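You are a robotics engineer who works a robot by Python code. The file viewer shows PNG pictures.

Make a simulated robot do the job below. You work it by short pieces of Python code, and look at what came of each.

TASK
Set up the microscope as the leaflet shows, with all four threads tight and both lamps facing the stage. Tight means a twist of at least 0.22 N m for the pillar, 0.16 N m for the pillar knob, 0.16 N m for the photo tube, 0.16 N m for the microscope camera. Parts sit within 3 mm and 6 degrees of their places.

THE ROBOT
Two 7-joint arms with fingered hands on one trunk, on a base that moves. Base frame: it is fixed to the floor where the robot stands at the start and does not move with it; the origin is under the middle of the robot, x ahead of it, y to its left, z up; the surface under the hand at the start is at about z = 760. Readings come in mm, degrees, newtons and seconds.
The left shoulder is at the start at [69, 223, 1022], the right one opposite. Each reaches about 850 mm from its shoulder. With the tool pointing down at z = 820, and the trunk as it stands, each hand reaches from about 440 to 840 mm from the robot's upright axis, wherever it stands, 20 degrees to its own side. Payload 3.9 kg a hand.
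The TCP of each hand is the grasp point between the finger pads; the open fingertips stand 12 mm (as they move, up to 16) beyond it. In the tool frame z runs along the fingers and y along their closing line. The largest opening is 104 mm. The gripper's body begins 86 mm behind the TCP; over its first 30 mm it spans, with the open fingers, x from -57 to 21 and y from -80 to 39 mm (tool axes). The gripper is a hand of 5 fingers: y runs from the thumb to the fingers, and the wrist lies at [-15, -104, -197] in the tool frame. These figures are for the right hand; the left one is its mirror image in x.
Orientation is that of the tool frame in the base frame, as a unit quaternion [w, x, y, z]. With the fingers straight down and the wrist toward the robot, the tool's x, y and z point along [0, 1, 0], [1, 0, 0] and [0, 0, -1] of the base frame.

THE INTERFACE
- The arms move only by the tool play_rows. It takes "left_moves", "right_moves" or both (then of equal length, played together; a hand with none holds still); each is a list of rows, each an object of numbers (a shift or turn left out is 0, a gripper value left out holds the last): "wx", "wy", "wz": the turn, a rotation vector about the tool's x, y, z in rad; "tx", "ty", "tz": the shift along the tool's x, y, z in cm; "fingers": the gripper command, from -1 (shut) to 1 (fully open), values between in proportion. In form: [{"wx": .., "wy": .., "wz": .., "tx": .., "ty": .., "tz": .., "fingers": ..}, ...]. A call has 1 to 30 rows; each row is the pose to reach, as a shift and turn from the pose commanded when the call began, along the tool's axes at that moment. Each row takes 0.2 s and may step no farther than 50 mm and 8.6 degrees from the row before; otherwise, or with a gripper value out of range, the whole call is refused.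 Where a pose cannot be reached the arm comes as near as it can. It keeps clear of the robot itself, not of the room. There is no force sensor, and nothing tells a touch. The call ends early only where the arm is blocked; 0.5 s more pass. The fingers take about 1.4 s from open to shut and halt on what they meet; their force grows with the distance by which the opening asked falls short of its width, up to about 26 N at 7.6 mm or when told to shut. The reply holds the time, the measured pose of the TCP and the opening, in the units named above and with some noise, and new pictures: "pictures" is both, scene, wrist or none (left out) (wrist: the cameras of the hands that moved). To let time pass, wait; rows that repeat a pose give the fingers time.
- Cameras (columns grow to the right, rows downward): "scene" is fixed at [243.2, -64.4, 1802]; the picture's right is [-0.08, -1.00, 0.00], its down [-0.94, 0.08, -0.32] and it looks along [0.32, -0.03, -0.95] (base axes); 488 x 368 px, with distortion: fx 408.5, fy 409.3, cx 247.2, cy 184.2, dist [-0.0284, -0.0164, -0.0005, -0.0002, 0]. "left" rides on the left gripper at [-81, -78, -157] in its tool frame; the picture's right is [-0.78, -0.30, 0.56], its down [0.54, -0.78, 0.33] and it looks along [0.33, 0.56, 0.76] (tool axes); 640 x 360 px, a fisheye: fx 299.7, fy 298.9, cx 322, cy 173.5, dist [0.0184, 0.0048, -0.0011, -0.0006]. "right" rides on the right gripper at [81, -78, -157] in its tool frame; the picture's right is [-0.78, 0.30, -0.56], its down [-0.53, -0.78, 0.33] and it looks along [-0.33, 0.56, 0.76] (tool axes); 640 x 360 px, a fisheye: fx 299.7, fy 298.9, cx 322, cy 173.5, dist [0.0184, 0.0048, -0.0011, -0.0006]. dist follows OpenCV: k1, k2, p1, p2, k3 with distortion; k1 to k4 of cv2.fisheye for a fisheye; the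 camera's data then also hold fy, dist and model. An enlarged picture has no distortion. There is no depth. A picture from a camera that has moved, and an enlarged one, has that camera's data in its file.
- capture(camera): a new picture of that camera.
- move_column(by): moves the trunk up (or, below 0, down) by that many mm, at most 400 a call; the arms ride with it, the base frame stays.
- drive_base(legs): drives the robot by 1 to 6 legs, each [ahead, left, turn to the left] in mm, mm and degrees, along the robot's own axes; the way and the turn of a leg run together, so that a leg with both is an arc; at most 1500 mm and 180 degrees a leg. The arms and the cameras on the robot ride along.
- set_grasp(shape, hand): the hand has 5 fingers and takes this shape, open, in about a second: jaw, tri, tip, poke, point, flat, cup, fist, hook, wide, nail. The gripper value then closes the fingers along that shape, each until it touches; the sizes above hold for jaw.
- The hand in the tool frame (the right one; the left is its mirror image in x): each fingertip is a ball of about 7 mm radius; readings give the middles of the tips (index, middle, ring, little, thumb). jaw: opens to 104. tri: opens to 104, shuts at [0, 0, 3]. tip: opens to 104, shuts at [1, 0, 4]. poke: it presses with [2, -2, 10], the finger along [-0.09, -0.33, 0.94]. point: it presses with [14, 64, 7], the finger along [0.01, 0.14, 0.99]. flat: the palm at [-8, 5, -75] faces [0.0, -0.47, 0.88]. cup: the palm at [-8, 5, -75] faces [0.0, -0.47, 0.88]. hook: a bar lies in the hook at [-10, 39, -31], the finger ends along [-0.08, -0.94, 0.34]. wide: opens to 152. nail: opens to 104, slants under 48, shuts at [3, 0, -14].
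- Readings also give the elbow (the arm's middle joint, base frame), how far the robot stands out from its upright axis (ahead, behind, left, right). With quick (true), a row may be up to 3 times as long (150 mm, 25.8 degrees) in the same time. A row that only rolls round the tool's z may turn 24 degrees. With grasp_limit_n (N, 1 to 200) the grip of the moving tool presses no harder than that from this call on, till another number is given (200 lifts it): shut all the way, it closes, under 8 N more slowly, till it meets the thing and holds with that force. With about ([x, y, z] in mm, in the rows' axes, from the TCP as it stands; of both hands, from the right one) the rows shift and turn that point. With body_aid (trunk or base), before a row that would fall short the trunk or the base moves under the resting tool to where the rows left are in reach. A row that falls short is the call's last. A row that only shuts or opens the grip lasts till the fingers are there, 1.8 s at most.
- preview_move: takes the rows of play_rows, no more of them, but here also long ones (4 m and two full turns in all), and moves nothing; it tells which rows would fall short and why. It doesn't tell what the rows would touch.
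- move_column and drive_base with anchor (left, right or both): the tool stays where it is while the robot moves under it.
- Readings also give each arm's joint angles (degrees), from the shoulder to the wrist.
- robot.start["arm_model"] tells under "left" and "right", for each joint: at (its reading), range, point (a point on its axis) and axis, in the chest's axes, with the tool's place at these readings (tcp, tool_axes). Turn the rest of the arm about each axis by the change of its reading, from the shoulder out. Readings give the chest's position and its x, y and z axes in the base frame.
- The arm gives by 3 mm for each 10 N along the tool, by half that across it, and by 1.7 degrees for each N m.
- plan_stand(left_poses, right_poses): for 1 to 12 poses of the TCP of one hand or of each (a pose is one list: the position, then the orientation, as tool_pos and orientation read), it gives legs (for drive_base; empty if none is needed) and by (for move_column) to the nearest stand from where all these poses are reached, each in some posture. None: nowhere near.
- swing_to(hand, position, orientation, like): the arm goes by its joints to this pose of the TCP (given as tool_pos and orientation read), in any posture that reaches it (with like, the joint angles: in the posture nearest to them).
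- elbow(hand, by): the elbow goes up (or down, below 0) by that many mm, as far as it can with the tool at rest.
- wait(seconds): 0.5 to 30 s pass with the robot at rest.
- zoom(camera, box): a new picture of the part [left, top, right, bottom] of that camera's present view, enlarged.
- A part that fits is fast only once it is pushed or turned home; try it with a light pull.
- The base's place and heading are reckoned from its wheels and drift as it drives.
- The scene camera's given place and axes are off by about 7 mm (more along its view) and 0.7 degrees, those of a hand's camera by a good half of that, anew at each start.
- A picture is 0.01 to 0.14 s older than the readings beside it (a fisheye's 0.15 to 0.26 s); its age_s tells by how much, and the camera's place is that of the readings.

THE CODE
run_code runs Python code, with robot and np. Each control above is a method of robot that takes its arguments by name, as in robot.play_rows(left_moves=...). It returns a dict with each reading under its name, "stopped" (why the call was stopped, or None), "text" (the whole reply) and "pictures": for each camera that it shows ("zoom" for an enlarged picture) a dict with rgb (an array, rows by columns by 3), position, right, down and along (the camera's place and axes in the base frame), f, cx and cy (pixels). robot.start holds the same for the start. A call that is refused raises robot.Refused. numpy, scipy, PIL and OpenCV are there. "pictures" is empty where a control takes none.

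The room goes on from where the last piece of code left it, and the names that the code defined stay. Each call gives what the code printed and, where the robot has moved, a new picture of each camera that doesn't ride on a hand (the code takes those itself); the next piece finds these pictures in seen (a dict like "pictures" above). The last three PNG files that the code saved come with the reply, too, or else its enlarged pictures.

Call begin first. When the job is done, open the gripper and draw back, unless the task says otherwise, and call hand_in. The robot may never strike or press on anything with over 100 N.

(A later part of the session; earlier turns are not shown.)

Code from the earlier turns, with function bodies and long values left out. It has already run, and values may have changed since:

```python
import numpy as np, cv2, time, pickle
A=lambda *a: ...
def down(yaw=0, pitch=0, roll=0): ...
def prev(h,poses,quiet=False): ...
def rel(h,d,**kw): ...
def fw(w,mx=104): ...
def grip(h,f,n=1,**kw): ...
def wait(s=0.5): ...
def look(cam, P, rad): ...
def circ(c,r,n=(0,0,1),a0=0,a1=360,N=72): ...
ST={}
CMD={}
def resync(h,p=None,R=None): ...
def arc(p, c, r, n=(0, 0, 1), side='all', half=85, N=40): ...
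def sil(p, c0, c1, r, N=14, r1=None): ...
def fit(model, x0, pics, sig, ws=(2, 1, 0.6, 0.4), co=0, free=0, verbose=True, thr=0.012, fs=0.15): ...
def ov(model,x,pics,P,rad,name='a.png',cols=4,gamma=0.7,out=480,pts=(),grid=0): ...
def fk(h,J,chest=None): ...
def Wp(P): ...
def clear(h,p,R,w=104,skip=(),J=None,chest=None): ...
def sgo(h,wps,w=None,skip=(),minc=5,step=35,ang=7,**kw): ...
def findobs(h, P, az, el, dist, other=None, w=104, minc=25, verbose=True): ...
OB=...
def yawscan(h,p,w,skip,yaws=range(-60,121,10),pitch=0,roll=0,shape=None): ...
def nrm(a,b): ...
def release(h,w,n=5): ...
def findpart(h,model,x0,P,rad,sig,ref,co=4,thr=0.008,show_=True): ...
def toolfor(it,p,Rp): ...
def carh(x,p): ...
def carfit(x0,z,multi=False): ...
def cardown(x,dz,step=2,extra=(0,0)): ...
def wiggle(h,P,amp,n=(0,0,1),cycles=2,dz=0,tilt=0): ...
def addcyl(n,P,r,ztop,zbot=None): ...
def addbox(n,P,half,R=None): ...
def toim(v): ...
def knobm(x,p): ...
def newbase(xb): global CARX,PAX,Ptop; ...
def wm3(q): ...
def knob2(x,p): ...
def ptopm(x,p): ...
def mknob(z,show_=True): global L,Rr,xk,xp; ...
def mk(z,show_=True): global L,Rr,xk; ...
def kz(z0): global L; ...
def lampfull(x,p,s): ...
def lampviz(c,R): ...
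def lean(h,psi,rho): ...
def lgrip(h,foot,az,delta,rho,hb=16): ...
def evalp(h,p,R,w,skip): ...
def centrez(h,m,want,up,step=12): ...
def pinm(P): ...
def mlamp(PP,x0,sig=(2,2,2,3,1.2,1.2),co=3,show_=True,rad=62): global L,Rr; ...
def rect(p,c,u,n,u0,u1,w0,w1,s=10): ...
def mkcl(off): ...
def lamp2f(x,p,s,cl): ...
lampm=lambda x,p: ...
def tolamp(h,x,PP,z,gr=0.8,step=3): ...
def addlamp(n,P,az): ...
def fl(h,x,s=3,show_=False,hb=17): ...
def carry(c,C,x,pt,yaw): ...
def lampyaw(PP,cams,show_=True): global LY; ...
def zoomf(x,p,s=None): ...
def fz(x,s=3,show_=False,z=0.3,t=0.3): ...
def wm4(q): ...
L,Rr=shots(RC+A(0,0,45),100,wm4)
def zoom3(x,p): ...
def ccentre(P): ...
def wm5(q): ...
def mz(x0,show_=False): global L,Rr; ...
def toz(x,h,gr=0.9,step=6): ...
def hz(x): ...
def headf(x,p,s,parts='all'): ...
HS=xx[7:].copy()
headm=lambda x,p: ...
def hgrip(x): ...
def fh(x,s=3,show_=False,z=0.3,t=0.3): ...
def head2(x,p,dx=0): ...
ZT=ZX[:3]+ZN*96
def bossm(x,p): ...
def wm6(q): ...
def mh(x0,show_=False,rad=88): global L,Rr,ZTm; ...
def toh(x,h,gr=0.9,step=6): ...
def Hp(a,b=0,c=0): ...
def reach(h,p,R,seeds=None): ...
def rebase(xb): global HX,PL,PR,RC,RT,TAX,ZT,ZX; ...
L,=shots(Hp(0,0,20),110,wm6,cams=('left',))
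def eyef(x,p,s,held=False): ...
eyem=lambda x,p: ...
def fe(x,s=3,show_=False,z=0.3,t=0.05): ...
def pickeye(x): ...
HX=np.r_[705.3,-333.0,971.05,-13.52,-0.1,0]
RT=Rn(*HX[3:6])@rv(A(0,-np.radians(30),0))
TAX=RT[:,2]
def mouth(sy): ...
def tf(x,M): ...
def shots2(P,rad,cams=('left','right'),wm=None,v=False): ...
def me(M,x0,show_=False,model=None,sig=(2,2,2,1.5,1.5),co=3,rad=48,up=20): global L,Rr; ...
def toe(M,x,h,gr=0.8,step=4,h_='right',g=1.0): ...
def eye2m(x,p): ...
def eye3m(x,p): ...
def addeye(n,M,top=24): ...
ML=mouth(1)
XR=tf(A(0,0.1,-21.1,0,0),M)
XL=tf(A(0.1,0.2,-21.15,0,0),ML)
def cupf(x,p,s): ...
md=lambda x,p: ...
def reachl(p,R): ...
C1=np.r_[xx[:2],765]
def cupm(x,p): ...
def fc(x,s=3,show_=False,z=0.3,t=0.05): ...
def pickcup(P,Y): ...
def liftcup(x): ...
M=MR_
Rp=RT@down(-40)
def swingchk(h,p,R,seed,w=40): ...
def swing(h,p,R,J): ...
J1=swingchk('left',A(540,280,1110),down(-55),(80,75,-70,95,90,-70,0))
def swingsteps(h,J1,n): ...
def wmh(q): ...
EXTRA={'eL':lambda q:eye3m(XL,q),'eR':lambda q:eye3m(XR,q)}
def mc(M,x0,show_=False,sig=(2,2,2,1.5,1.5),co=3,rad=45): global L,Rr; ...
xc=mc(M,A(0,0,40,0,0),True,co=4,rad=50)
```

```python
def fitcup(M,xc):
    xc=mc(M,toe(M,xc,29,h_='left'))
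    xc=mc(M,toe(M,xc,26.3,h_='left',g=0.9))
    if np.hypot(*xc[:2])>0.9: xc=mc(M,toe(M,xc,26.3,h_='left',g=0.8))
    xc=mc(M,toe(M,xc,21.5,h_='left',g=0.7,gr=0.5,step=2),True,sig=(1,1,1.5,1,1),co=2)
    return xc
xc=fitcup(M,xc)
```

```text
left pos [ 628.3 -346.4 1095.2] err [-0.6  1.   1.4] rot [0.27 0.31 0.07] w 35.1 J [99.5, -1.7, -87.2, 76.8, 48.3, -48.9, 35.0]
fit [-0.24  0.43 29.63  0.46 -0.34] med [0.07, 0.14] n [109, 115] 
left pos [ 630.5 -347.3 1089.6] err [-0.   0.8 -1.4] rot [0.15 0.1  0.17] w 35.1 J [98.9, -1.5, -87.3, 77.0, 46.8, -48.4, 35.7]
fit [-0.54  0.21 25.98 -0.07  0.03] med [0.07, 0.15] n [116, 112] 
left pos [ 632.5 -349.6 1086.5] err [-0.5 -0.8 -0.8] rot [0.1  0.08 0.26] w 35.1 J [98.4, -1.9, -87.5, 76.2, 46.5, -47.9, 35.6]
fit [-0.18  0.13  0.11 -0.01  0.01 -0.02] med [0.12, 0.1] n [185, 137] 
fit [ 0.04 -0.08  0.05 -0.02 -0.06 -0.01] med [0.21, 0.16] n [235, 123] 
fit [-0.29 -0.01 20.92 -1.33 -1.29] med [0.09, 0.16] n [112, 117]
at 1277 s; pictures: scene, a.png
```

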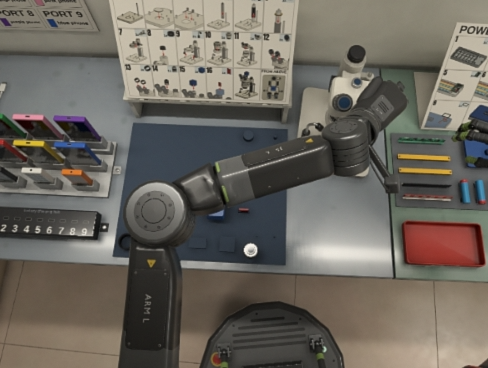

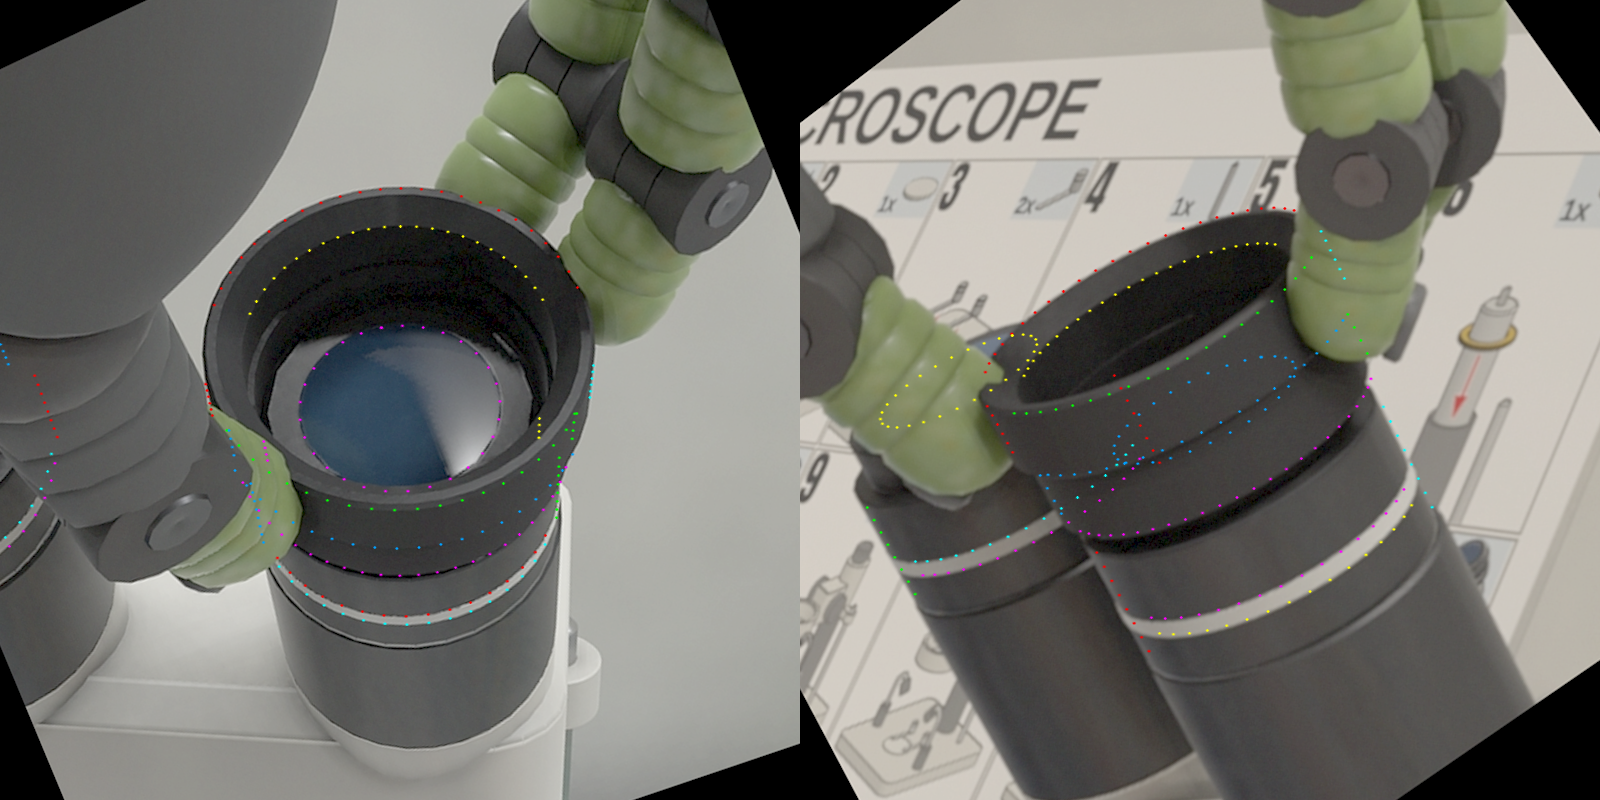

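```python
def seatcup(M,xc):
    kw=dict(sig=(1,1,1.5,1,1),co=2)
    toe(M,xc,18.3,h_='left',g=0.5,gr=0.6,step=2); xc=mc(M,A(0,0,18.5,0,0),**kw)
    rel('left',-TAX*3.0,step=2); xc=mc(M,xc,**kw)
    rel('left',TAX*1.8,step=2)
    release('left',54,n=4)
    return mc(M,xc,True,**kw)
xc=seatcup(M,xc)
```

```text
left pos [ 633.9 -349.2 1086.2] err [-0.8 -0.2  0.9] rot [ 0.08 -0.11  0.06] w 35.3 J [98.2, -1.7, -87.3, 75.7, 47.7, -47.0, 34.6]
fit [ 0.09  0.08 19.46 -0.89 -0.74] med [0.14, 0.12] n [115, 122] 
left pos [ 634.1 -349.3 1084.8] err [-2.   0.   2.1] rot [ 0.14 -0.23 -0.03] w 35.2 J [97.9, -1.9, -87.4, 75.2, 47.6, -46.7, 34.3]
fit [-0.    0.12 17.77 -0.22 -0.3 ] med [0.07, 0.15] n [115, 118] 
left pos [ 634.1 -349.3 1085.1] err [-1.2 -0.2  0.9] rot [ 0.12 -0.22  0.08] w 35.0 J [98.0, -1.9, -87.3, 75.3, 47.7, -46.8, 34.3]
left width 53.7
fit [-0.32  0.06  0.11  0.02  0.02  0.01] med [0.12, 0.1] n [192, 130] 
fit [-0.   -0.18  0.08 -0.   -0.1  -0.01] med [0.18, 0.13] n [247, 134] 
fit [-0.02 -0.01 17.8  -0.17 -0.12] med [0.06, 0.15] n [120, 129]
at 1283 s; pictures: scene, a.png
```

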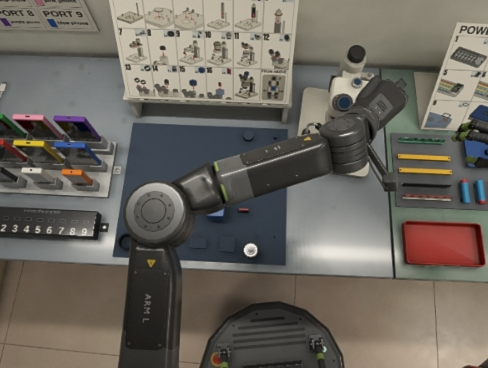

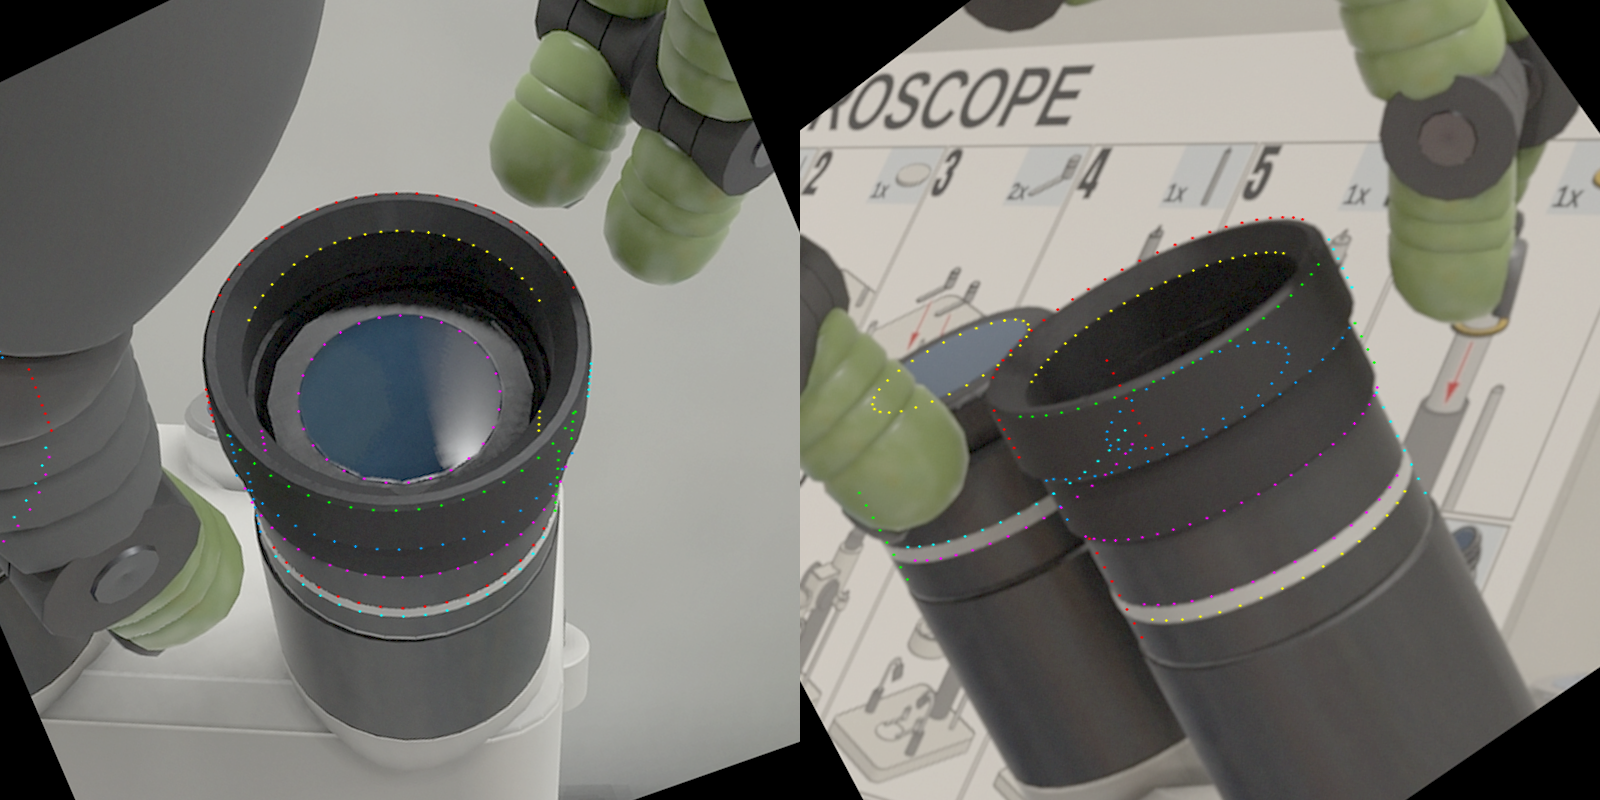

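```python
rel('left',TAX*55,step=15)
addeye('cupR',M,top=38); XCR=tf(A(0,0,17.8,0,0),M); EXTRA['eR']=lambda q:eye3m(XR,q)[1:5]+cupm(XCR,q)
sgo('left',[(A(540,-150,1130),Rp),(A(520,60,1030),down(-35))],w=54)
x,m=pickcup(C1,-30)
```

```text
left pos [ 608.9 -342.2 1130.8] err [ 0.5  0.5 -1. ] rot [0.2  0.18 0.18] w 53.7 J [104.6, -0.1, -85.0, 80.5, 53.3, -51.9, 35.3]
clearance (38.2, 'cupR1', 0, 0, 13) other arm 185
left pos [ 519.5   58.9 1028.8] err [-0.5 -1.1 -1.2] rot [-0.21  0.15  0.03] w 53.7 J [100.3, 61.5, -87.0, 116.7, 84.2, -62.2, 22.9]
left width 54.7 tips [[-9.3, 34.7, 4.9], [8.7, 35.9, 4.0], [25.3, -7.0, -56.4], [36.4, -8.9, -61.9], [0.4, -35.4, 2.9]]
clearance (50.9, 'phones', 36, 6, 7) other arm 554
left pos [466.9 230.8 914.8] err [-0.5  0.4 -0.2] rot [ 0.16 -0.04  0.1 ] w 55.3 J [84.4, 88.6, -91.4, 116.2, 87.5, -44.6, -3.5]
left pos [467.6 229.4 849.3] err [ 0.2 -1.  -0.7] rot [ 0.16 -0.04  0.1 ] w 55.3 J [77.0, 85.6, -95.6, 112.9, 81.6, -34.1, -2.4]
fit [468.54 229.88 764.99   0.     0.  ] med [0.09] n [127] 
in tool [-0.3  0.4 71.1] tips [[-9.3, 34.7, 4.9], [8.7, 35.9, 4.0], [-0.7, -35.1, 2.6]]
left pos [465.8 230.2 808.1] err [-1.2 -0.1  0.7] rot [ 0.16 -0.04  0.1 ] w 55.3 J [72.1, 82.8, -98.0, 109.7, 77.4, -27.5, -0.7]
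fit [468.13 229.32 764.83   0.     0.  ] med [0.07] n [125] 
in tool [ 0.4  1.  28.7] tips [[-9.3, 34.7, 4.9], [8.7, 35.9, 4.0], [-0.7, -35.1, 2.6]]
left pos [467.8 229.7 782.6] err [ 0.3 -0.8  0.4] rot [0.1  0.06 0.1 ] w 55.3 J [69.4, 80.6, -99.0, 107.0, 75.4, -23.9, 0.2]
fit [467.33 229.28 764.72   0.     0.  ] med [0.05] n [124] 
in tool [0.2 0.7 3.7] tips [[-9.3, 34.7, 4.9], [8.7, 35.9, 4.0], [-0.7, -35.1, 2.6]]
fit [467.36 229.2  764.71   0.     0.  ] med [0.05] n [125] 
in tool [0.1 0.8 3.8] tips [[-9.3, 34.7, 4.9], [8.7, 35.9, 4.0], [-0.7, -35.1, 2.6]]
at 1296 s; pictures: scene, a.png
```

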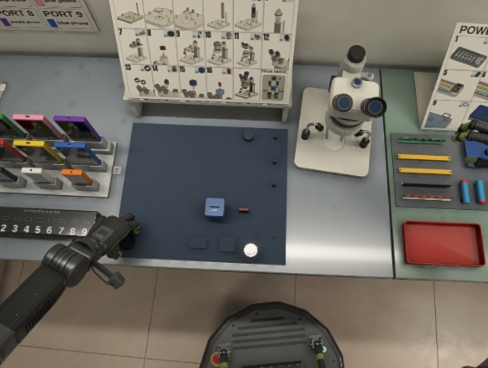

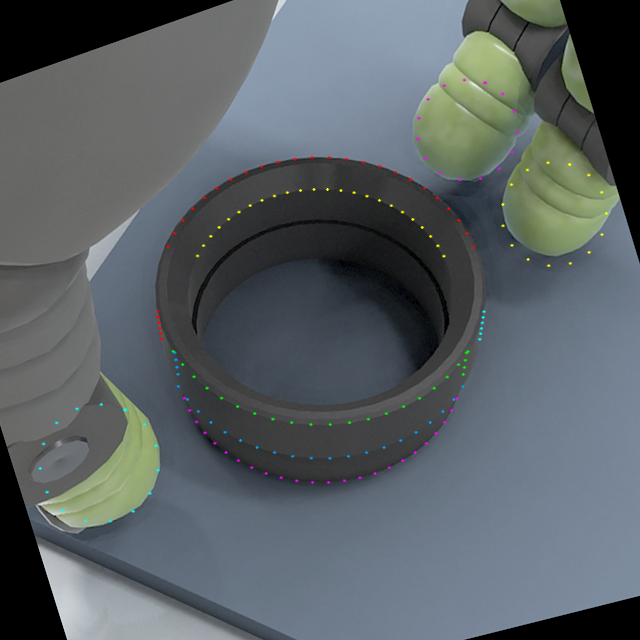

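```python
x,m=liftcup(x); del OB['cup1']
M=ML; Rp=RT@down(-22); c,C=CMD['left']
print(clear('left',M+TAX*35,Rp,54,('eyeL0','eyeL1','tubeL0')))
sgo('left',[(c+A(0,0,110),C),(A(520,60,1040),down(-35)),(A(550,-150,1140),Rp),(M+TAX*(18.3+17.5+45),Rp)],w=40)
resync('left',M+TAX*(18.3+17.5+22),Rp)
pr,Rr_=findobs('right',M+A(5,-15,-5),24,6,400,w=50)
sgo('right',[(pr,Rr_)],w=50)
xc=mc(M,A(1,0.5,40,0,0),True,co=4,rad=50)
```

```text
left width 47.6 tips [[-8.5, 31.0, 3.9], [9.6, 30.9, 4.6], [25.3, -7.4, -54.9], [36.4, -7.8, -61.6], [0.1, -30.4, 2.6]]
left width 35.6 tips [[-7.8, 23.5, 4.5], [9.0, 23.9, 4.7], [23.3, -7.9, -59.0], [36.1, -7.9, -64.7], [0.1, -26.4, 3.2]]
left pos [468.  230.1 807.6] err [ 0.5 -0.4  0.4] rot [ 0.16 -0.04  0.1 ] w 35.2 J [71.3, 82.7, -97.0, 109.5, 77.5, -27.7, -0.8]
fit [467.39 230.98 789.88  -0.24  -0.86] med [0.05] n [112] 
in tool [0.8 0.3 3.6] tips [[-7.8, 23.5, 4.5], [9.0, 23.9, 4.7], [0.1, -26.4, 3.2]]
(20.0, 'cupR0', 0)
clearance (25.8, 'phones', 54, 0, 23) other arm 225
left pos [ 630.  -284.3 1123.4] err [ 1.1 -1.5 -0.3] rot [0.01 0.   0.15] w 35.1 J [98.8, 6.0, -82.3, 88.5, 38.9, -62.9, 53.8]
left pos [ 640.4 -284.9 1103.3] err [ 0.3  0.6 -0.5] rot [0.01 0.   0.15] w 34.7 J [96.5, 5.7, -83.2, 86.9, 36.6, -60.8, 53.8]
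obs [ 492. -474. 1023.] ((136.3, 'cupR1', 3), 169, array([-11.,  47.,  33., 128.,  78., -50., -18.]), (50, -90)) 53
clearance (136.3, 'cupR1', 3, 2, 3) other arm 169
right pos [ 493.5 -476.  1020.1] err [ 1.2 -2.4 -2.5] rot [0.36 0.08 0.05] w 49.5 J [-9.4, 44.9, 33.2, 127.8, 78.1, -52.3, -19.6]
fit [-0.62  0.08  0.4   0.    0.03 -0.01] med [0.11, 0.11] n [312, 192] 
fit [-0.38 -0.16  0.06  0.01 -0.09  0.01] med [0.13, 0.09] n [375, 174] 
fit [ 1.51  0.83 39.25  1.11  1.6 ] med [0.06, 0.07] n [114, 123]
at 1309 s; pictures: scene, a.png
```

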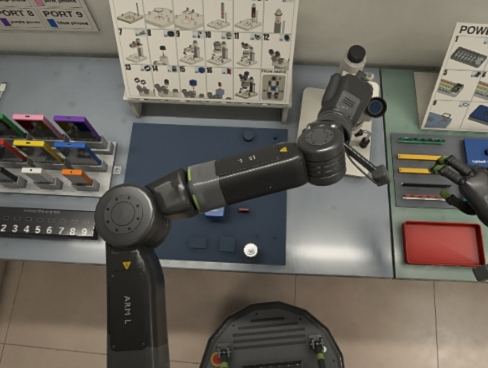

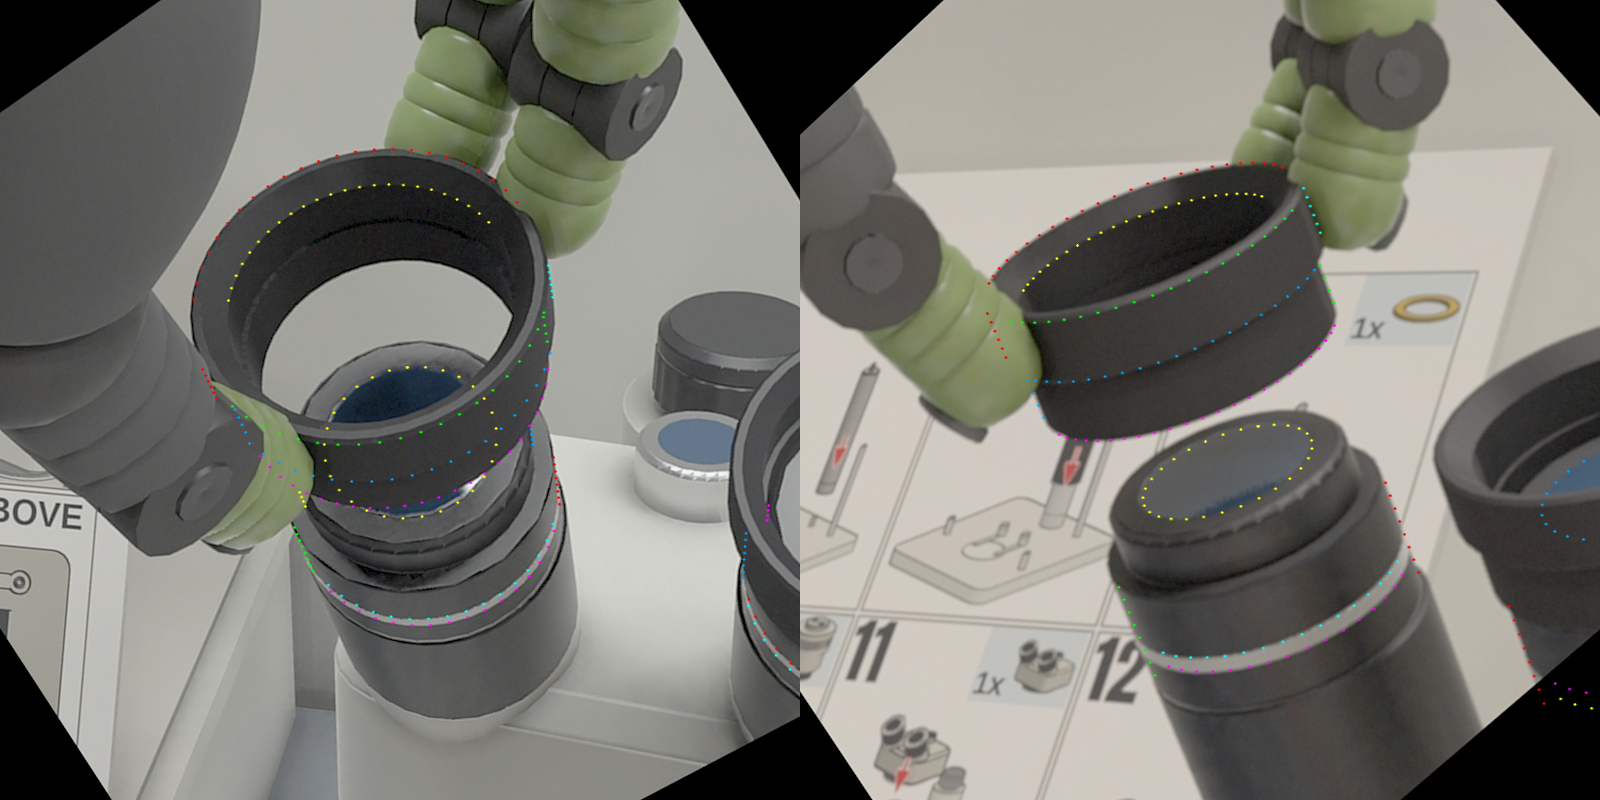

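```python
xc=fitcup(M,xc)
if xc[2]<22.8 and np.hypot(*xc[:2])<1 and np.hypot(*xc[3:])<3: xc=seatcup(M,xc)
```

```text
left pos [ 643.  -287.6 1094.5] err [-0.3 -0.1  0.5] rot [-0.02  0.32 -0.01] w 34.6 J [96.1, 4.8, -85.0, 86.0, 34.7, -60.3, 55.1]
fit [-0.61 -0.52 27.88 -0.12  0.2 ] med [0.06, 0.11] n [111, 124] 
left pos [ 643.6 -287.4 1095. ] err [-1.1  0.   2. ] rot [-0.17  0.26 -0.09] w 32.8 J [96.1, 4.8, -85.0, 85.8, 34.7, -60.2, 55.0]
fit [ 0.09 -0.4  27.27 -0.18  0.11] med [0.06, 0.09] n [111, 125] 
left pos [ 647.1 -288.4 1088. ] err [-0.4 -0.5  0. ] rot [-0.24  0.18 -0.12] w 32.8 J [95.6, 4.4, -85.2, 84.9, 34.3, -59.7, 54.9]
fit [-0.33  0.04  0.12 -0.02  0.01 -0.02] med [0.1, 0.12] n [301, 154] 
fit [-0.21 -0.1   0.04 -0.05 -0.09 -0.02] med [0.13, 0.11] n [356, 144] 
fit [ 0.34  0.01 22.3  -0.87 -2.94] med [0.07, 0.14] n [113, 119]
at 1313 s; pictures: scene, a.png
```

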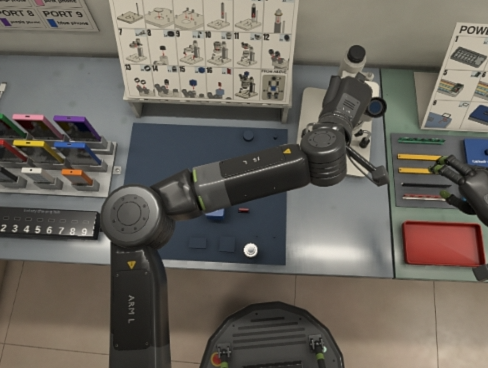

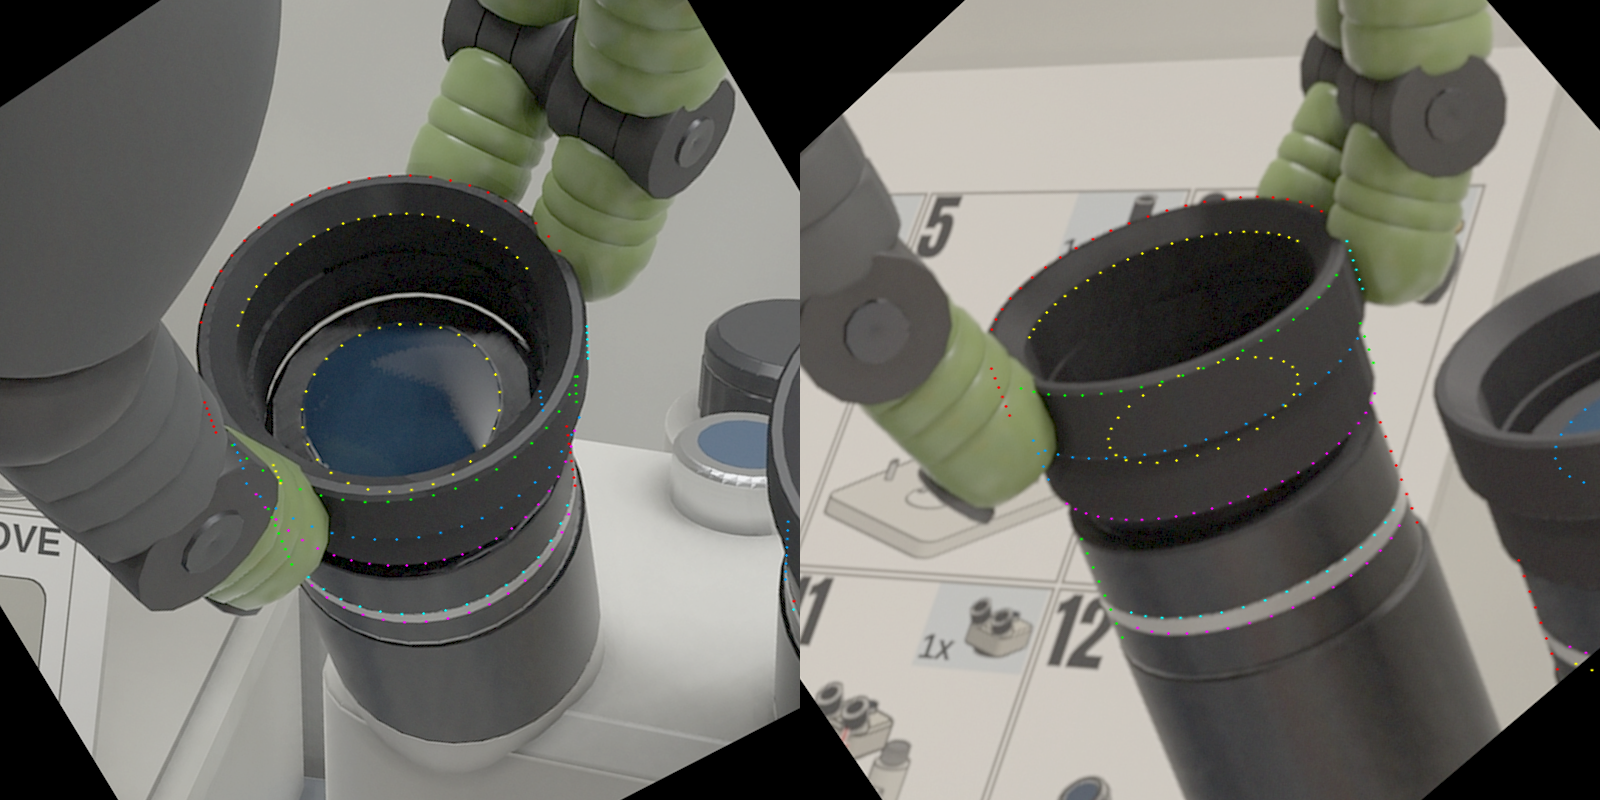

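```python
rel('left',RT@A(0,0.6,0),quiet=True)
toe(M,xc,20,h_='left',g=0.3,gr=0.6,step=1.5); xc=mc(M,A(0,0,20.3,0,-1),sig=(1,1,1.5,1.5,1.5),co=2)
if xc[2]<21.5 and np.hypot(*xc[3:])<3: xc=seatcup(M,xc)
else: mc(M,xc,True)
```

```text
left pos [ 648.1 -285.8 1086. ] err [-0.9  1.2  0. ] rot [0.11 0.01 0.14] w 33.1 J [95.0, 5.3, -84.8, 85.1, 34.7, -58.4, 54.6]
fit [ 0.06  0.54 19.53  0.94  2.63] med [0.07, 0.11] n [118, 124] 
left pos [ 649.2 -287.1 1085.1] err [-0.   0.8  0.3] rot [-0.06  0.27 -0.29] w 33.1 J [95.2, 4.6, -85.2, 84.7, 34.1, -59.2, 54.6]
fit [ 0.05  0.55 18.24  0.46  0.71] med [0.06, 0.08] n [112, 121] 
left pos [ 649.5 -288.1 1084.9] err [-1.2  0.1  2.7] rot [-0.03  0.19 -0.17] w 33.1 J [95.0, 4.4, -85.3, 84.3, 33.9, -59.0, 54.5]
fit [-0.03  0.27 18.01 -0.2  -0.08] med [0.08, 0.09] n [115, 117] 
left pos [ 649.4 -288.  1085.1] err [-0.4  0.   1.3] rot [-0.08  0.29 -0.19] w 33.4 J [95.1, 4.4, -85.2, 84.4, 34.0, -59.2, 54.5]
left width 53.5
fit [-0.29  0.05  0.03 -0.05  0.01 -0.01] med [0.1, 0.12] n [303, 161] 
fit [-0.28 -0.11  0.05 -0.04 -0.1  -0.03] med [0.13, 0.12] n [363, 147] 
fit [-0.13  0.16 17.99 -0.24 -0.15] med [0.07, 0.1] n [125, 126]
at 1320 s; pictures: scene, a.png
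```

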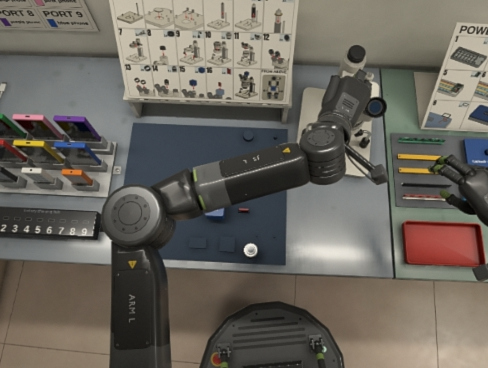

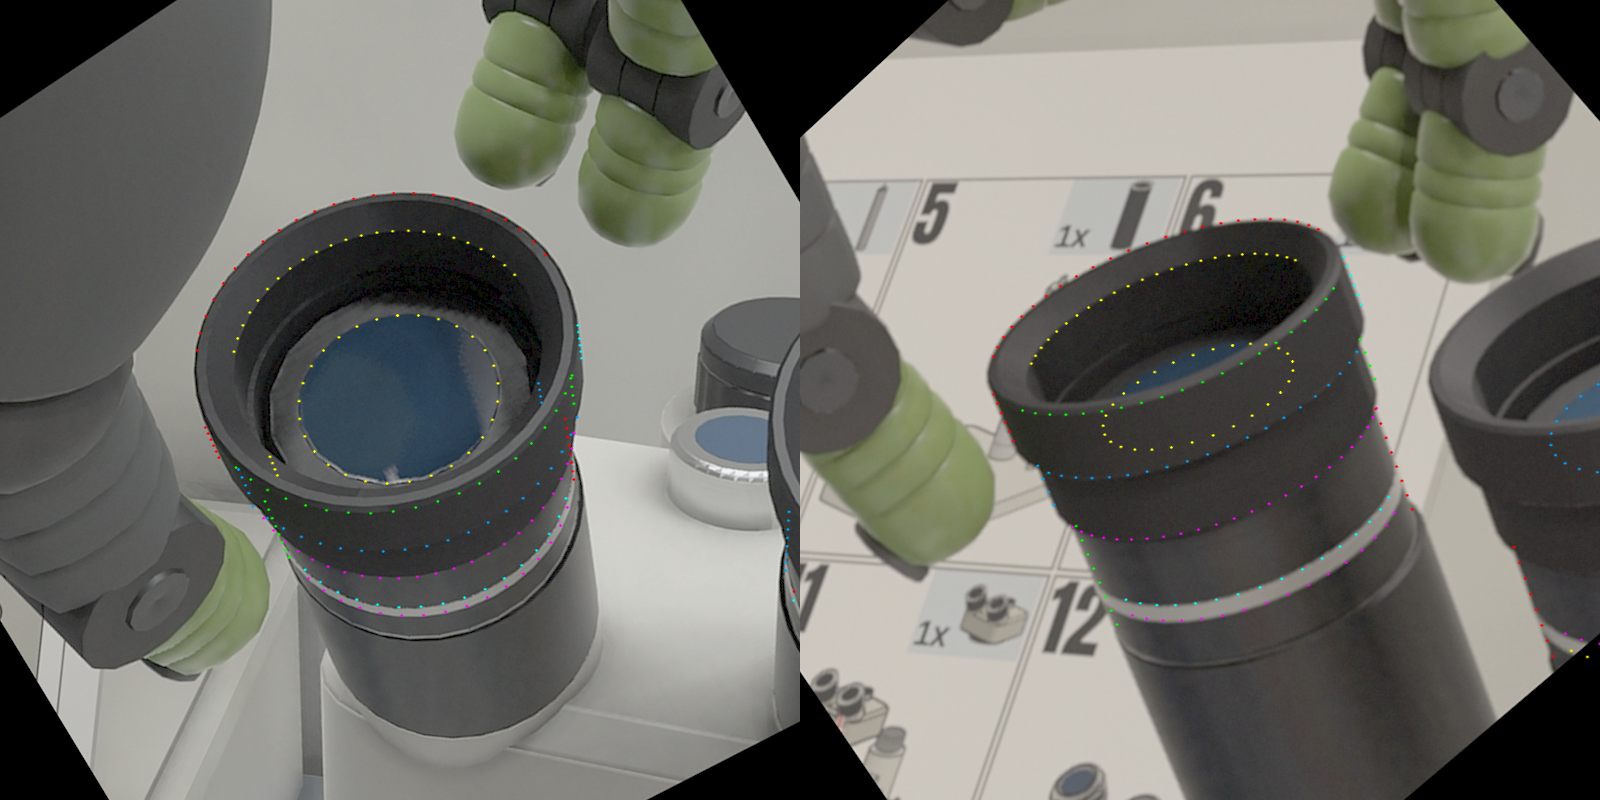

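```python
rel('left',TAX*55,step=15)
addeye('cupL',M,top=38); XCL=tf(A(0,0.1,17.95,0,0),M); EXTRA['eL']=lambda q:eye3m(XL,q)[1:5]+cupm(XCL,q)
sgo('left',[(A(540,-120,1130),Rp),(A(540,100,1050),down(-40,10))],w=54)
PT=Wp(A(420,-83.3,765)); PORT=Hp(HS[12],0,51.5)
yawscan('right',PT+A(0,0,30),50,('tube','mat','table'),yaws=range(-30,121,15),shape='tri')
yawscan('right',PORT+A(0,0,31),46,('port',),yaws=range(-70,131,10),shape='tri')
print([(y,reach('right',PORT+A(0,0,31),down(y),[A(90,40,-80,80,80,-70,-10),A(95,20,-85,70,50,-95,85)])) for y in range(-70,131,10)])
J1=swingchk('right',A(500,-400,1050),down(30),(95,70,-85,115,85,-65,20),w=50)
```

```text
left pos [ 621.7 -280.1 1132.7] err [-1.3  1.5  1.3] rot [-0.    0.25  0.1 ] w 53.4 J [101.2, 6.3, -82.5, 90.1, 39.9, -64.9, 54.4]
clearance (40.4, 'cupL1', 0, 0, 13) other arm 207
left pos [ 539.   101.3 1051.5] err [-1.   1.3  1.5] rot [-0.26 -0.27  0.04] w 53.4 J [91.1, 69.9, -76.7, 113.3, 91.4, -53.9, 3.9]
[(-30, 37.1, 'riser'), (-15, 34.3, 'riser'), (0, 26.9, 'riser'), (15, 20.9, 'riser'), (30, 16.5, 'riser'), (45, 14.0, 'riser'), (60, 13.0, 'riser'), (75, 13.2, 'riser'), (90, 13.0, 'riser'), (105, 13.0, 'riser'), (120, 16.4, 'riser')]
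[(-70, 18.7, 'tubeL2'), (-60, 15.5, 'tubeL2'), (-50, 13.4, 'tubeL2'), (-40, 12.8, 'tubeL2'), (-30, 13.7, 'tubeL2'), (-20, 16.1, 'tubeL2'), (-10, 17.5, 'tubeR2'), (0, 14.7, 'tubeR2'), (10, 13.3, 'tubeR2'), (20, 13.4, 'tubeR2'), (30, 14.9, 'tubeR2'), (40, 17.8, 'tubeR2'), (50, 20.6, 'head'), (60, 20.6, 'head'), (70, 20.6, 'head'), (80, 20.6, 'head'), (90, 19.5, 'tubeL2'), (100, 15.4, 'tubeL2'), (110, 12.2, 'tubeL1'), (120, 9.4, 'tubeL1'), (130, 8.8, 'tubeL1')]
[(-70, 11), (-60, 14), (-50, 18), (-40, 23), (-30, 28), (-20, 33), (-10, 38), (0, 42), (10, 45), (20, 47), (30, 47), (40, 45), (50, 41), (60, 30), (70, None), (80, None), (90, None), (100, None), (110, None), (120, None), (130, None)]
J0 [ -8.8  44.6  33.1 127.5  78.3 -52.9 -20.1] J1 [ 99.  74. -81. 119.  88. -67.  18.] True
(array([ 490., -473., 1022.]), 138, np.float64(39.0))
(array([ 509., -406., 1041.]), 86, np.float64(38.0))
(array([ 514., -354., 1055.]), 70, np.float64(35.0))
(array([ 513., -320., 1061.]), 70, np.float64(30.0))
(array([ 509., -305., 1061.]), 70, np.float64(24.0))
(array([ 507., -309., 1057.]), 68, np.float64(17.0))
(array([ 506., -330., 1053.]), 64, np.float64(10.0))
(array([ 504., -362., 1051.]), 63, np.float64(4.0))
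(array([ 500., -400., 1050.]), 68, np.float64(0.0))
at 1325 s; pictures: scene
```

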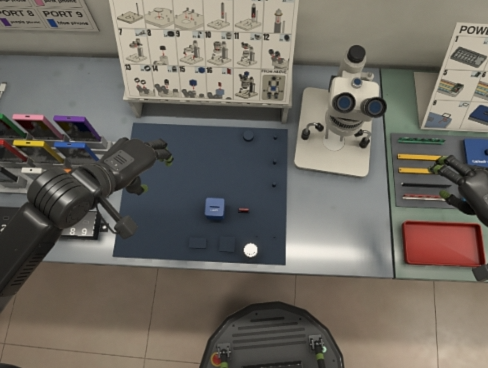

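```python
ok=swingsteps('right',J1,5)
Y=0
grip('right',fw(50))
sgo('right',[(A(470,-250,1000),down(15)),(PT+A(0,0,130),down(Y))],w=50); resync('right',PT+A(0,0,95),down(Y))
po,Ro=findobs('left',PT+A(0,0,30),-80,20,400,w=54)
sgo('left',[(A(520,150,980),Ro),(po,Ro)],w=54); wait(0.5)
TV=[look('left',PT+A(0,0,22),42),look('right',PT+A(0,0,22),42)]
def ptf(x,p,s):
    n=nrm(x[3],x[4]); c=A(x[:3]); r,zk0,zk1,z1,rs,z2,rl=s
    cs=[circ(c+n*z2,rl,n,N=24),arc(p,c+n*zk0,r+0.3,n,'near',60,18),arc(p,c+n*zk1,r+0.3,n,'near',60,18),arc(p,c+n*0.8,r,n,'near',70,20),arc(p,c+n*z1,rs,n,'near',70,16)]
    return cs+sil(p,c+n*2,c+n*(zk0-2),r,6)+sil(p,c+n*(zk1+1),c+n*(z1-2.5),r,4)
PS=A(17,14,29,38,12,44,7.85)
for i,p in enumerate(TV): p['kk']=i
md=lambda x,p:ptf(np.r_[x[2*p['kk']:2*p['kk']+2],765,0,0],p,x[4:])
xx=fit(md,np.r_[PT[:2],PT[:2],PS],TV,np.r_[[2]*4,0.4,1.5,1.5,1,0.4,1,0.3],co=3,thr=0.006)
ov(md,xx,TV,PT+A(0,0,22),36,out=760,gamma=0.55)
```

```text
right pos [ 513.7 -372.8 1049.2] err [ 0.5  0.  -1.2] rot [-0.17 -0.26  0.24] w 49.6 J [8.5, 78.8, -2.5, 126.4, 90.3, -25.7, -8.4]
right pos [ 512.9 -314.9 1057.9] err [-0.1  0.6 -0.9] rot [0.05 0.06 0.08] w 49.6 J [48.1, 70.5, -35.0, 124.3, 88.4, -41.8, -3.0]
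right pos [ 508.7 -307.7 1057.6] err [ 0.8 -0.2 -0.2] rot [ 0.14 -0.01  0.17] w 49.6 J [58.5, 63.8, -38.8, 122.5, 85.2, -59.1, 2.8]
right pos [ 507.3 -340.8 1051.6] err [ 1.4  0.9 -0.3] rot [ 0.06  0.27 -0.02] w 49.6 J [74.6, 67.1, -54.8, 120.5, 85.7, -65.6, 10.2]
right pos [ 501.2 -399.8 1052.8] err [0.9 0.1 2.6] rot [-0.11 -0.22 -0.1 ] w 49.6 J [92.2, 73.4, -73.3, 118.9, 87.0, -68.8, 17.8]
right width 49.6 tips [[8.6, 31.5, 4.3], [-8.5, 31.7, 3.7], [-25.1, -7.2, -55.6], [-35.8, -7.5, -61.8], [-0.2, -33.0, 2.5]]
clearance (67.2, 'cupR1', 16, 0, 11) other arm 129
right pos [419.8 -82.3 894.7] err [-0.6 -0.5 -0.3] rot [-0.    0.32  0.16] w 49.6 J [82.2, 8.8, -95.1, 119.7, 43.0, -102.4, 108.2]
right pos [418.6 -82.4 860.3] err [-1.8 -0.6  0.3] rot [-0.16  0.32  0.16] w 49.6 J [76.4, 9.2, -97.2, 117.5, 36.4, -101.0, 106.8]
obs [479. 146. 890.] ((77.6, 'phones', 61), 146, array([  60.,   80.,  -79.,  102.,  151.,  -48., -141.]), (50, -90)) 27
clearance (77.6, 'phones', 61, 13, 14) other arm 144
left pos [478.6 146.1 889. ] err [-0.1 -0.1 -1.5] rot [-0.17  0.08  0.17] w 53.4 J [52.4, 80.0, -70.8, 102.6, 149.0, -48.4, -139.5]
fit [420.27 -81.66 418.04 -82.26  16.82  13.21  29.83  37.59  11.74  43.75   7.91] med [0.06, 0.07] n [85, 114]
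at 1343 s; pictures: scene, a.png
```

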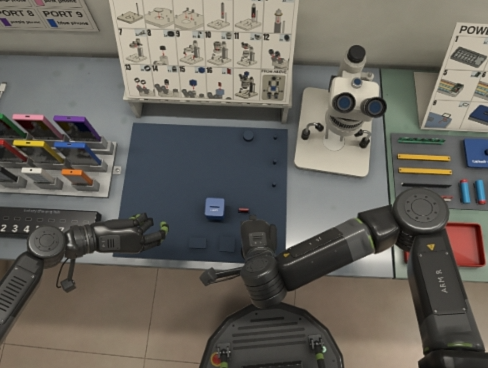

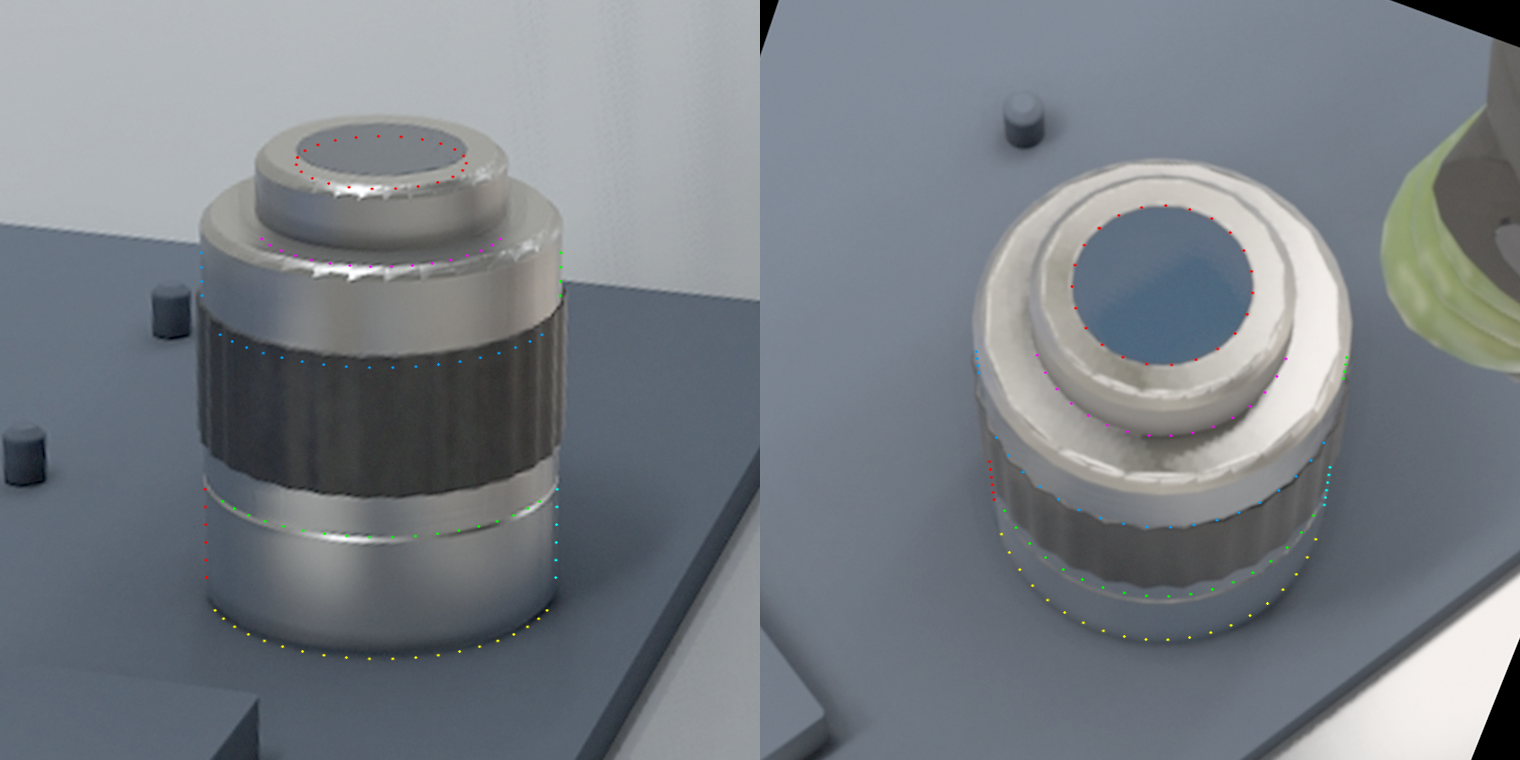

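```python
md=lambda x,p:ptf(np.r_[x[3*p['kk']:3*p['kk']+3],0,0],p,x[6:])
x0=np.r_[xx[:2],766.2,xx[2:4],765,16.85,15.8,29.8,37.8,11.8,43.75,7.9]
xx=fit(md,x0,TV,np.r_[1,1,0.6,1,1,0.01,0.3,0.7,0.7,0.5,0.3,0.5,0.2],thr=0.006,ws=(1,.6,.4))
PS=xx[6:].copy(); ptm=lambda x,p:ptf(x,p,PS)
WP=A(0,0.9,3.5)
def fp(x,s=3,show_=False,z=0.3,t=0.05): return findpart('right',ptm,x,x[:3]+A(0,0,25),42,[s,s,z,t,t],(0,0,25),show_=show_,co=s+1)
x,m=fp(np.r_[xx[3:5],765,0,0])
centrez('right',m,WP,25,step=15); x,m=fp(x,z=1)
centrez('right',m,WP,0,step=8); x,m=fp(x,z=1)
if np.abs(m-WP).max()>0.9: centrez('right',m,WP,0,step=4); x,m=fp(x,z=1)
grip('right',fw(41),grasp_limit_n=12); grip('right',-1,n=2,grasp_limit_n=12)
rel('right',A(0,0,25),step=5)
x,m=fp(x+A(0,0,25,0,0),s=2,z=1.5,t=1.5,show_=True)
```

```text
fit [420.19 -81.44 766.21 418.   -82.24 765.    16.84  15.98  29.9   37.84  11.75  43.84   7.91] med [0.05, 0.07] n [112, 115] 
fit [418.  -82.3 765.    0.   -0. ] med [0.05] n [114] 
in tool [-0.3 -1.  70.4] tips [[8.6, 31.5, 4.3], [-8.5, 31.7, 3.7], [-0.2, -33.0, 2.5]]
right pos [417.8 -82.4 818.1] err [-0.7 -0.3 -0. ] rot [-0.08  0.24  0.16] w 49.6 J [72.0, 9.4, -101.6, 114.5, 30.4, -97.3, 107.7]
fit [418.67 -81.98 764.82   0.     0.  ] med [0.07] n [115] 
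in tool [ 0.6  1.  27.4] tips [[8.6, 31.5, 4.3], [-8.5, 31.7, 3.7], [-0.2, -33.0, 2.5]]
right pos [417.4 -81.6 793.6] err [-1.1 -0.1 -0.7] rot [-0.08  0.24  0.16] w 49.6 J [71.0, 9.1, -104.0, 112.6, 28.5, -95.2, 108.7]
fit [418.48 -82.13 764.73   0.01   0.01] med [0.07] n [116] 
in tool [-0.1  0.6  4. ] tips [[8.6, 31.5, 4.3], [-8.5, 31.7, 3.7], [-0.2, -33.0, 2.5]]
right width 39.9 tips [[9.0, 27.1, 5.1], [-8.5, 27.2, 3.2], [-25.4, -6.4, -55.6], [-36.8, -7.6, -61.2], [-0.8, -28.0, 2.9]]
right width 27.8 tips [[8.8, 20.6, 3.8], [-9.0, 21.0, 2.9], [-24.3, -7.1, -61.8], [-36.2, -7.4, -66.8], [0.1, -22.0, 1.9]]
right pos [417.3 -79.7 819.6] err [-1.2  1.8  0.3] rot [0.   0.32 0.16] w 26.5 J [72.7, 9.1, -101.0, 114.9, 31.2, -98.0, 107.7]
fit [416.84 -80.16 789.89   0.82  -1.31] med [0.08] n [102] 
in tool [ 0.1 -0.6  4.6] tips [[8.8, 20.6, 3.8], [-8.3, 20.1, 4.6], [0.1, -22.0, 1.9]]
at 1351 s; pictures: scene, a.png
```

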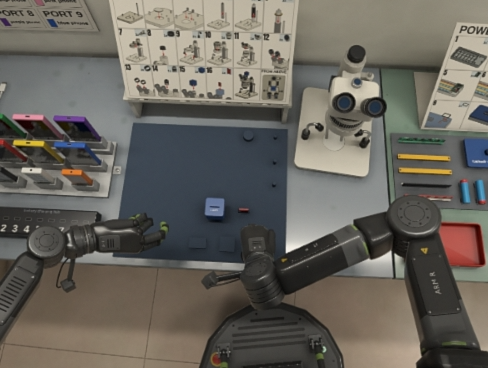

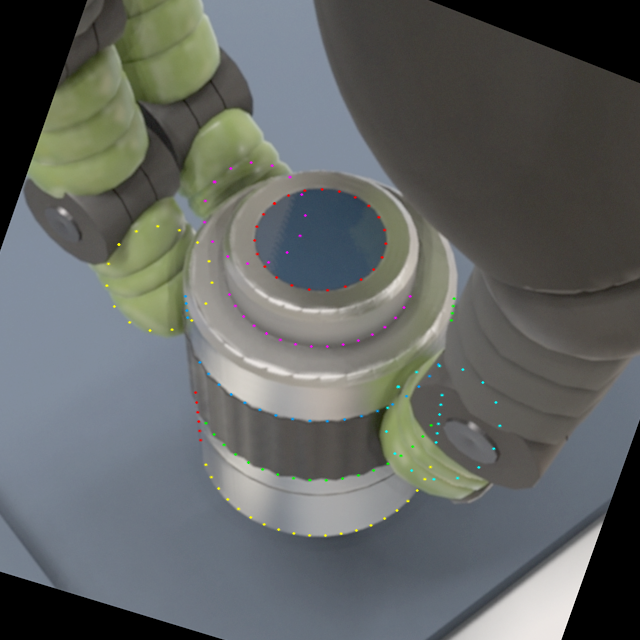

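```python
del OB['tube']
c,C=CMD['right']
sgo('left',[(A(520,180,1000),CMD['left'][1])],w=54)
sgo('right',[(c+A(0,0,70),C),(A(480,-220,1020),down(20)),(A(560,-330,1165),down(50)),(PORT+A(0,0,145),down(50)),(PORT+A(0,0,75),down(50))],w=30)
resync('right',PORT+A(0,0,29.6+8+14),down(50))
po,Ro=findobs('left',PORT+A(-15,0,0),-78,8,470,w=54)
print(prev('left',[(po,Ro)]))
```

```text
clearance (85.2, 'phones', 47, 0, 4) other arm 137
left pos [519.7 180.5 999.1] err [-0.3  0.5 -0.9] rot [-0.02  0.05  0.11] w 53.4 J [71.9, 79.2, -71.4, 95.1, 146.5, -62.8, -124.8]
clearance (46.4, 'cupR0', 41, 20, 21) other arm 173
right pos [ 729.2 -338.7 1097.1] err [-1.6  0.5 -0.5] rot [-0.04 -0.11  0.01] w 25.4 J [96.6, 26.1, -66.8, 42.2, 94.2, -78.5, -33.9]
right pos [ 731.5 -340.  1073.5] err [ 0.7 -0.8 -0.7] rot [-0.04 -0.11 -0.24] w 25.0 J [93.6, 26.8, -64.5, 44.3, 92.0, -77.5, -33.7]
obs [ 746.  -21. 1042.] ((112.0, 'leaflet', 40), 222, array([  85.,   20.,  -69.,   27.,  143.,  -72., -105.]), (50, -90)) 48
True
at 1359 s; pictures: scene
```

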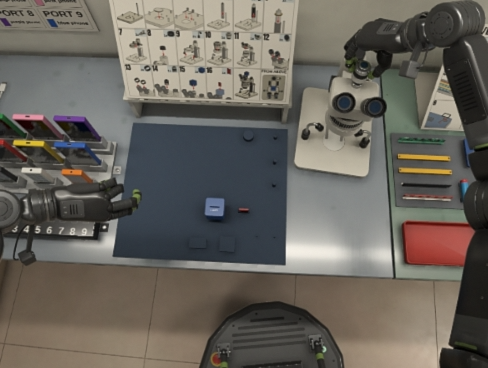

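```python
sgo('left',[(po,Ro)],w=54)
PORT=Hp(HS[12],0,51.5)
def portm(x,p):
    c=A(x[:3]); n=A(0,0,1)
    return [circ(c+n*8,7.9,n,N=20),arc(p,c,11.9,n,'near',70,16)]+sil(p,c+n*1,c+n*6,11.9,5)
def mp(x0,show_=False,model=None,sig=(2,2,2,1.5,1.5),co=3,rad=42,up=22,cams=('left','right'),P0=None,v=True):
    global L,Rr,SH
    model=model or ptm; P0=PORT if P0 is None else P0
    Cn=P0+A(0,0,x0[2]/2+up)
    SH=shots2(Cn,rad+4,v=show_,cams=cams)
    x=fit(lambda x,p:model(np.r_[P0+x[:3],x[3:]],p),x0,SH,sig,co=co,thr=0.006,verbose=v)
    if show_: ov(lambda x,p:model(np.r_[P0+x[:3],x[3:]],p)+portm(PORT,p),x,SH,Cn,rad,out=800,gamma=0.6)
    return x
xp=mp(A(1,0,22,0.5,-1),True,co=4,rad=45)
print(fit(portm,PORT,SH,[1,1,1],thr=0.006)-PORT)
```

```text
clearance (112.0, 'leaflet', 40, 8, 9) other arm 239
left pos [ 747.1  -23.6 1042. ] err [ 1.1 -2.1  0.2] rot [ 0.26 -0.11  0.08] w 53.4 J [84.8, 21.2, -68.9, 30.9, 142.3, -70.9, -104.0]
fit [ 0.12 -0.41  0.1  -0.04 -0.05 -0.02] med [0.13, 0.08] n [447, 64] 
fit [-0.02  0.02 -0.28  0.02 -0.02 -0.02] med [0.15, 0.28] n [341, 5] 
fit [ 2.91 -1.46 21.42  0.83  0.16] med [0.14, 0.08] n [96, 101] 
fit [ 731.24 -339.49 1021.36] med [0.09, 0.11] n [42, 31] 
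[ 0.4013 -0.3225 -1.2349]
at 1362 s; pictures: scene, a.png
```

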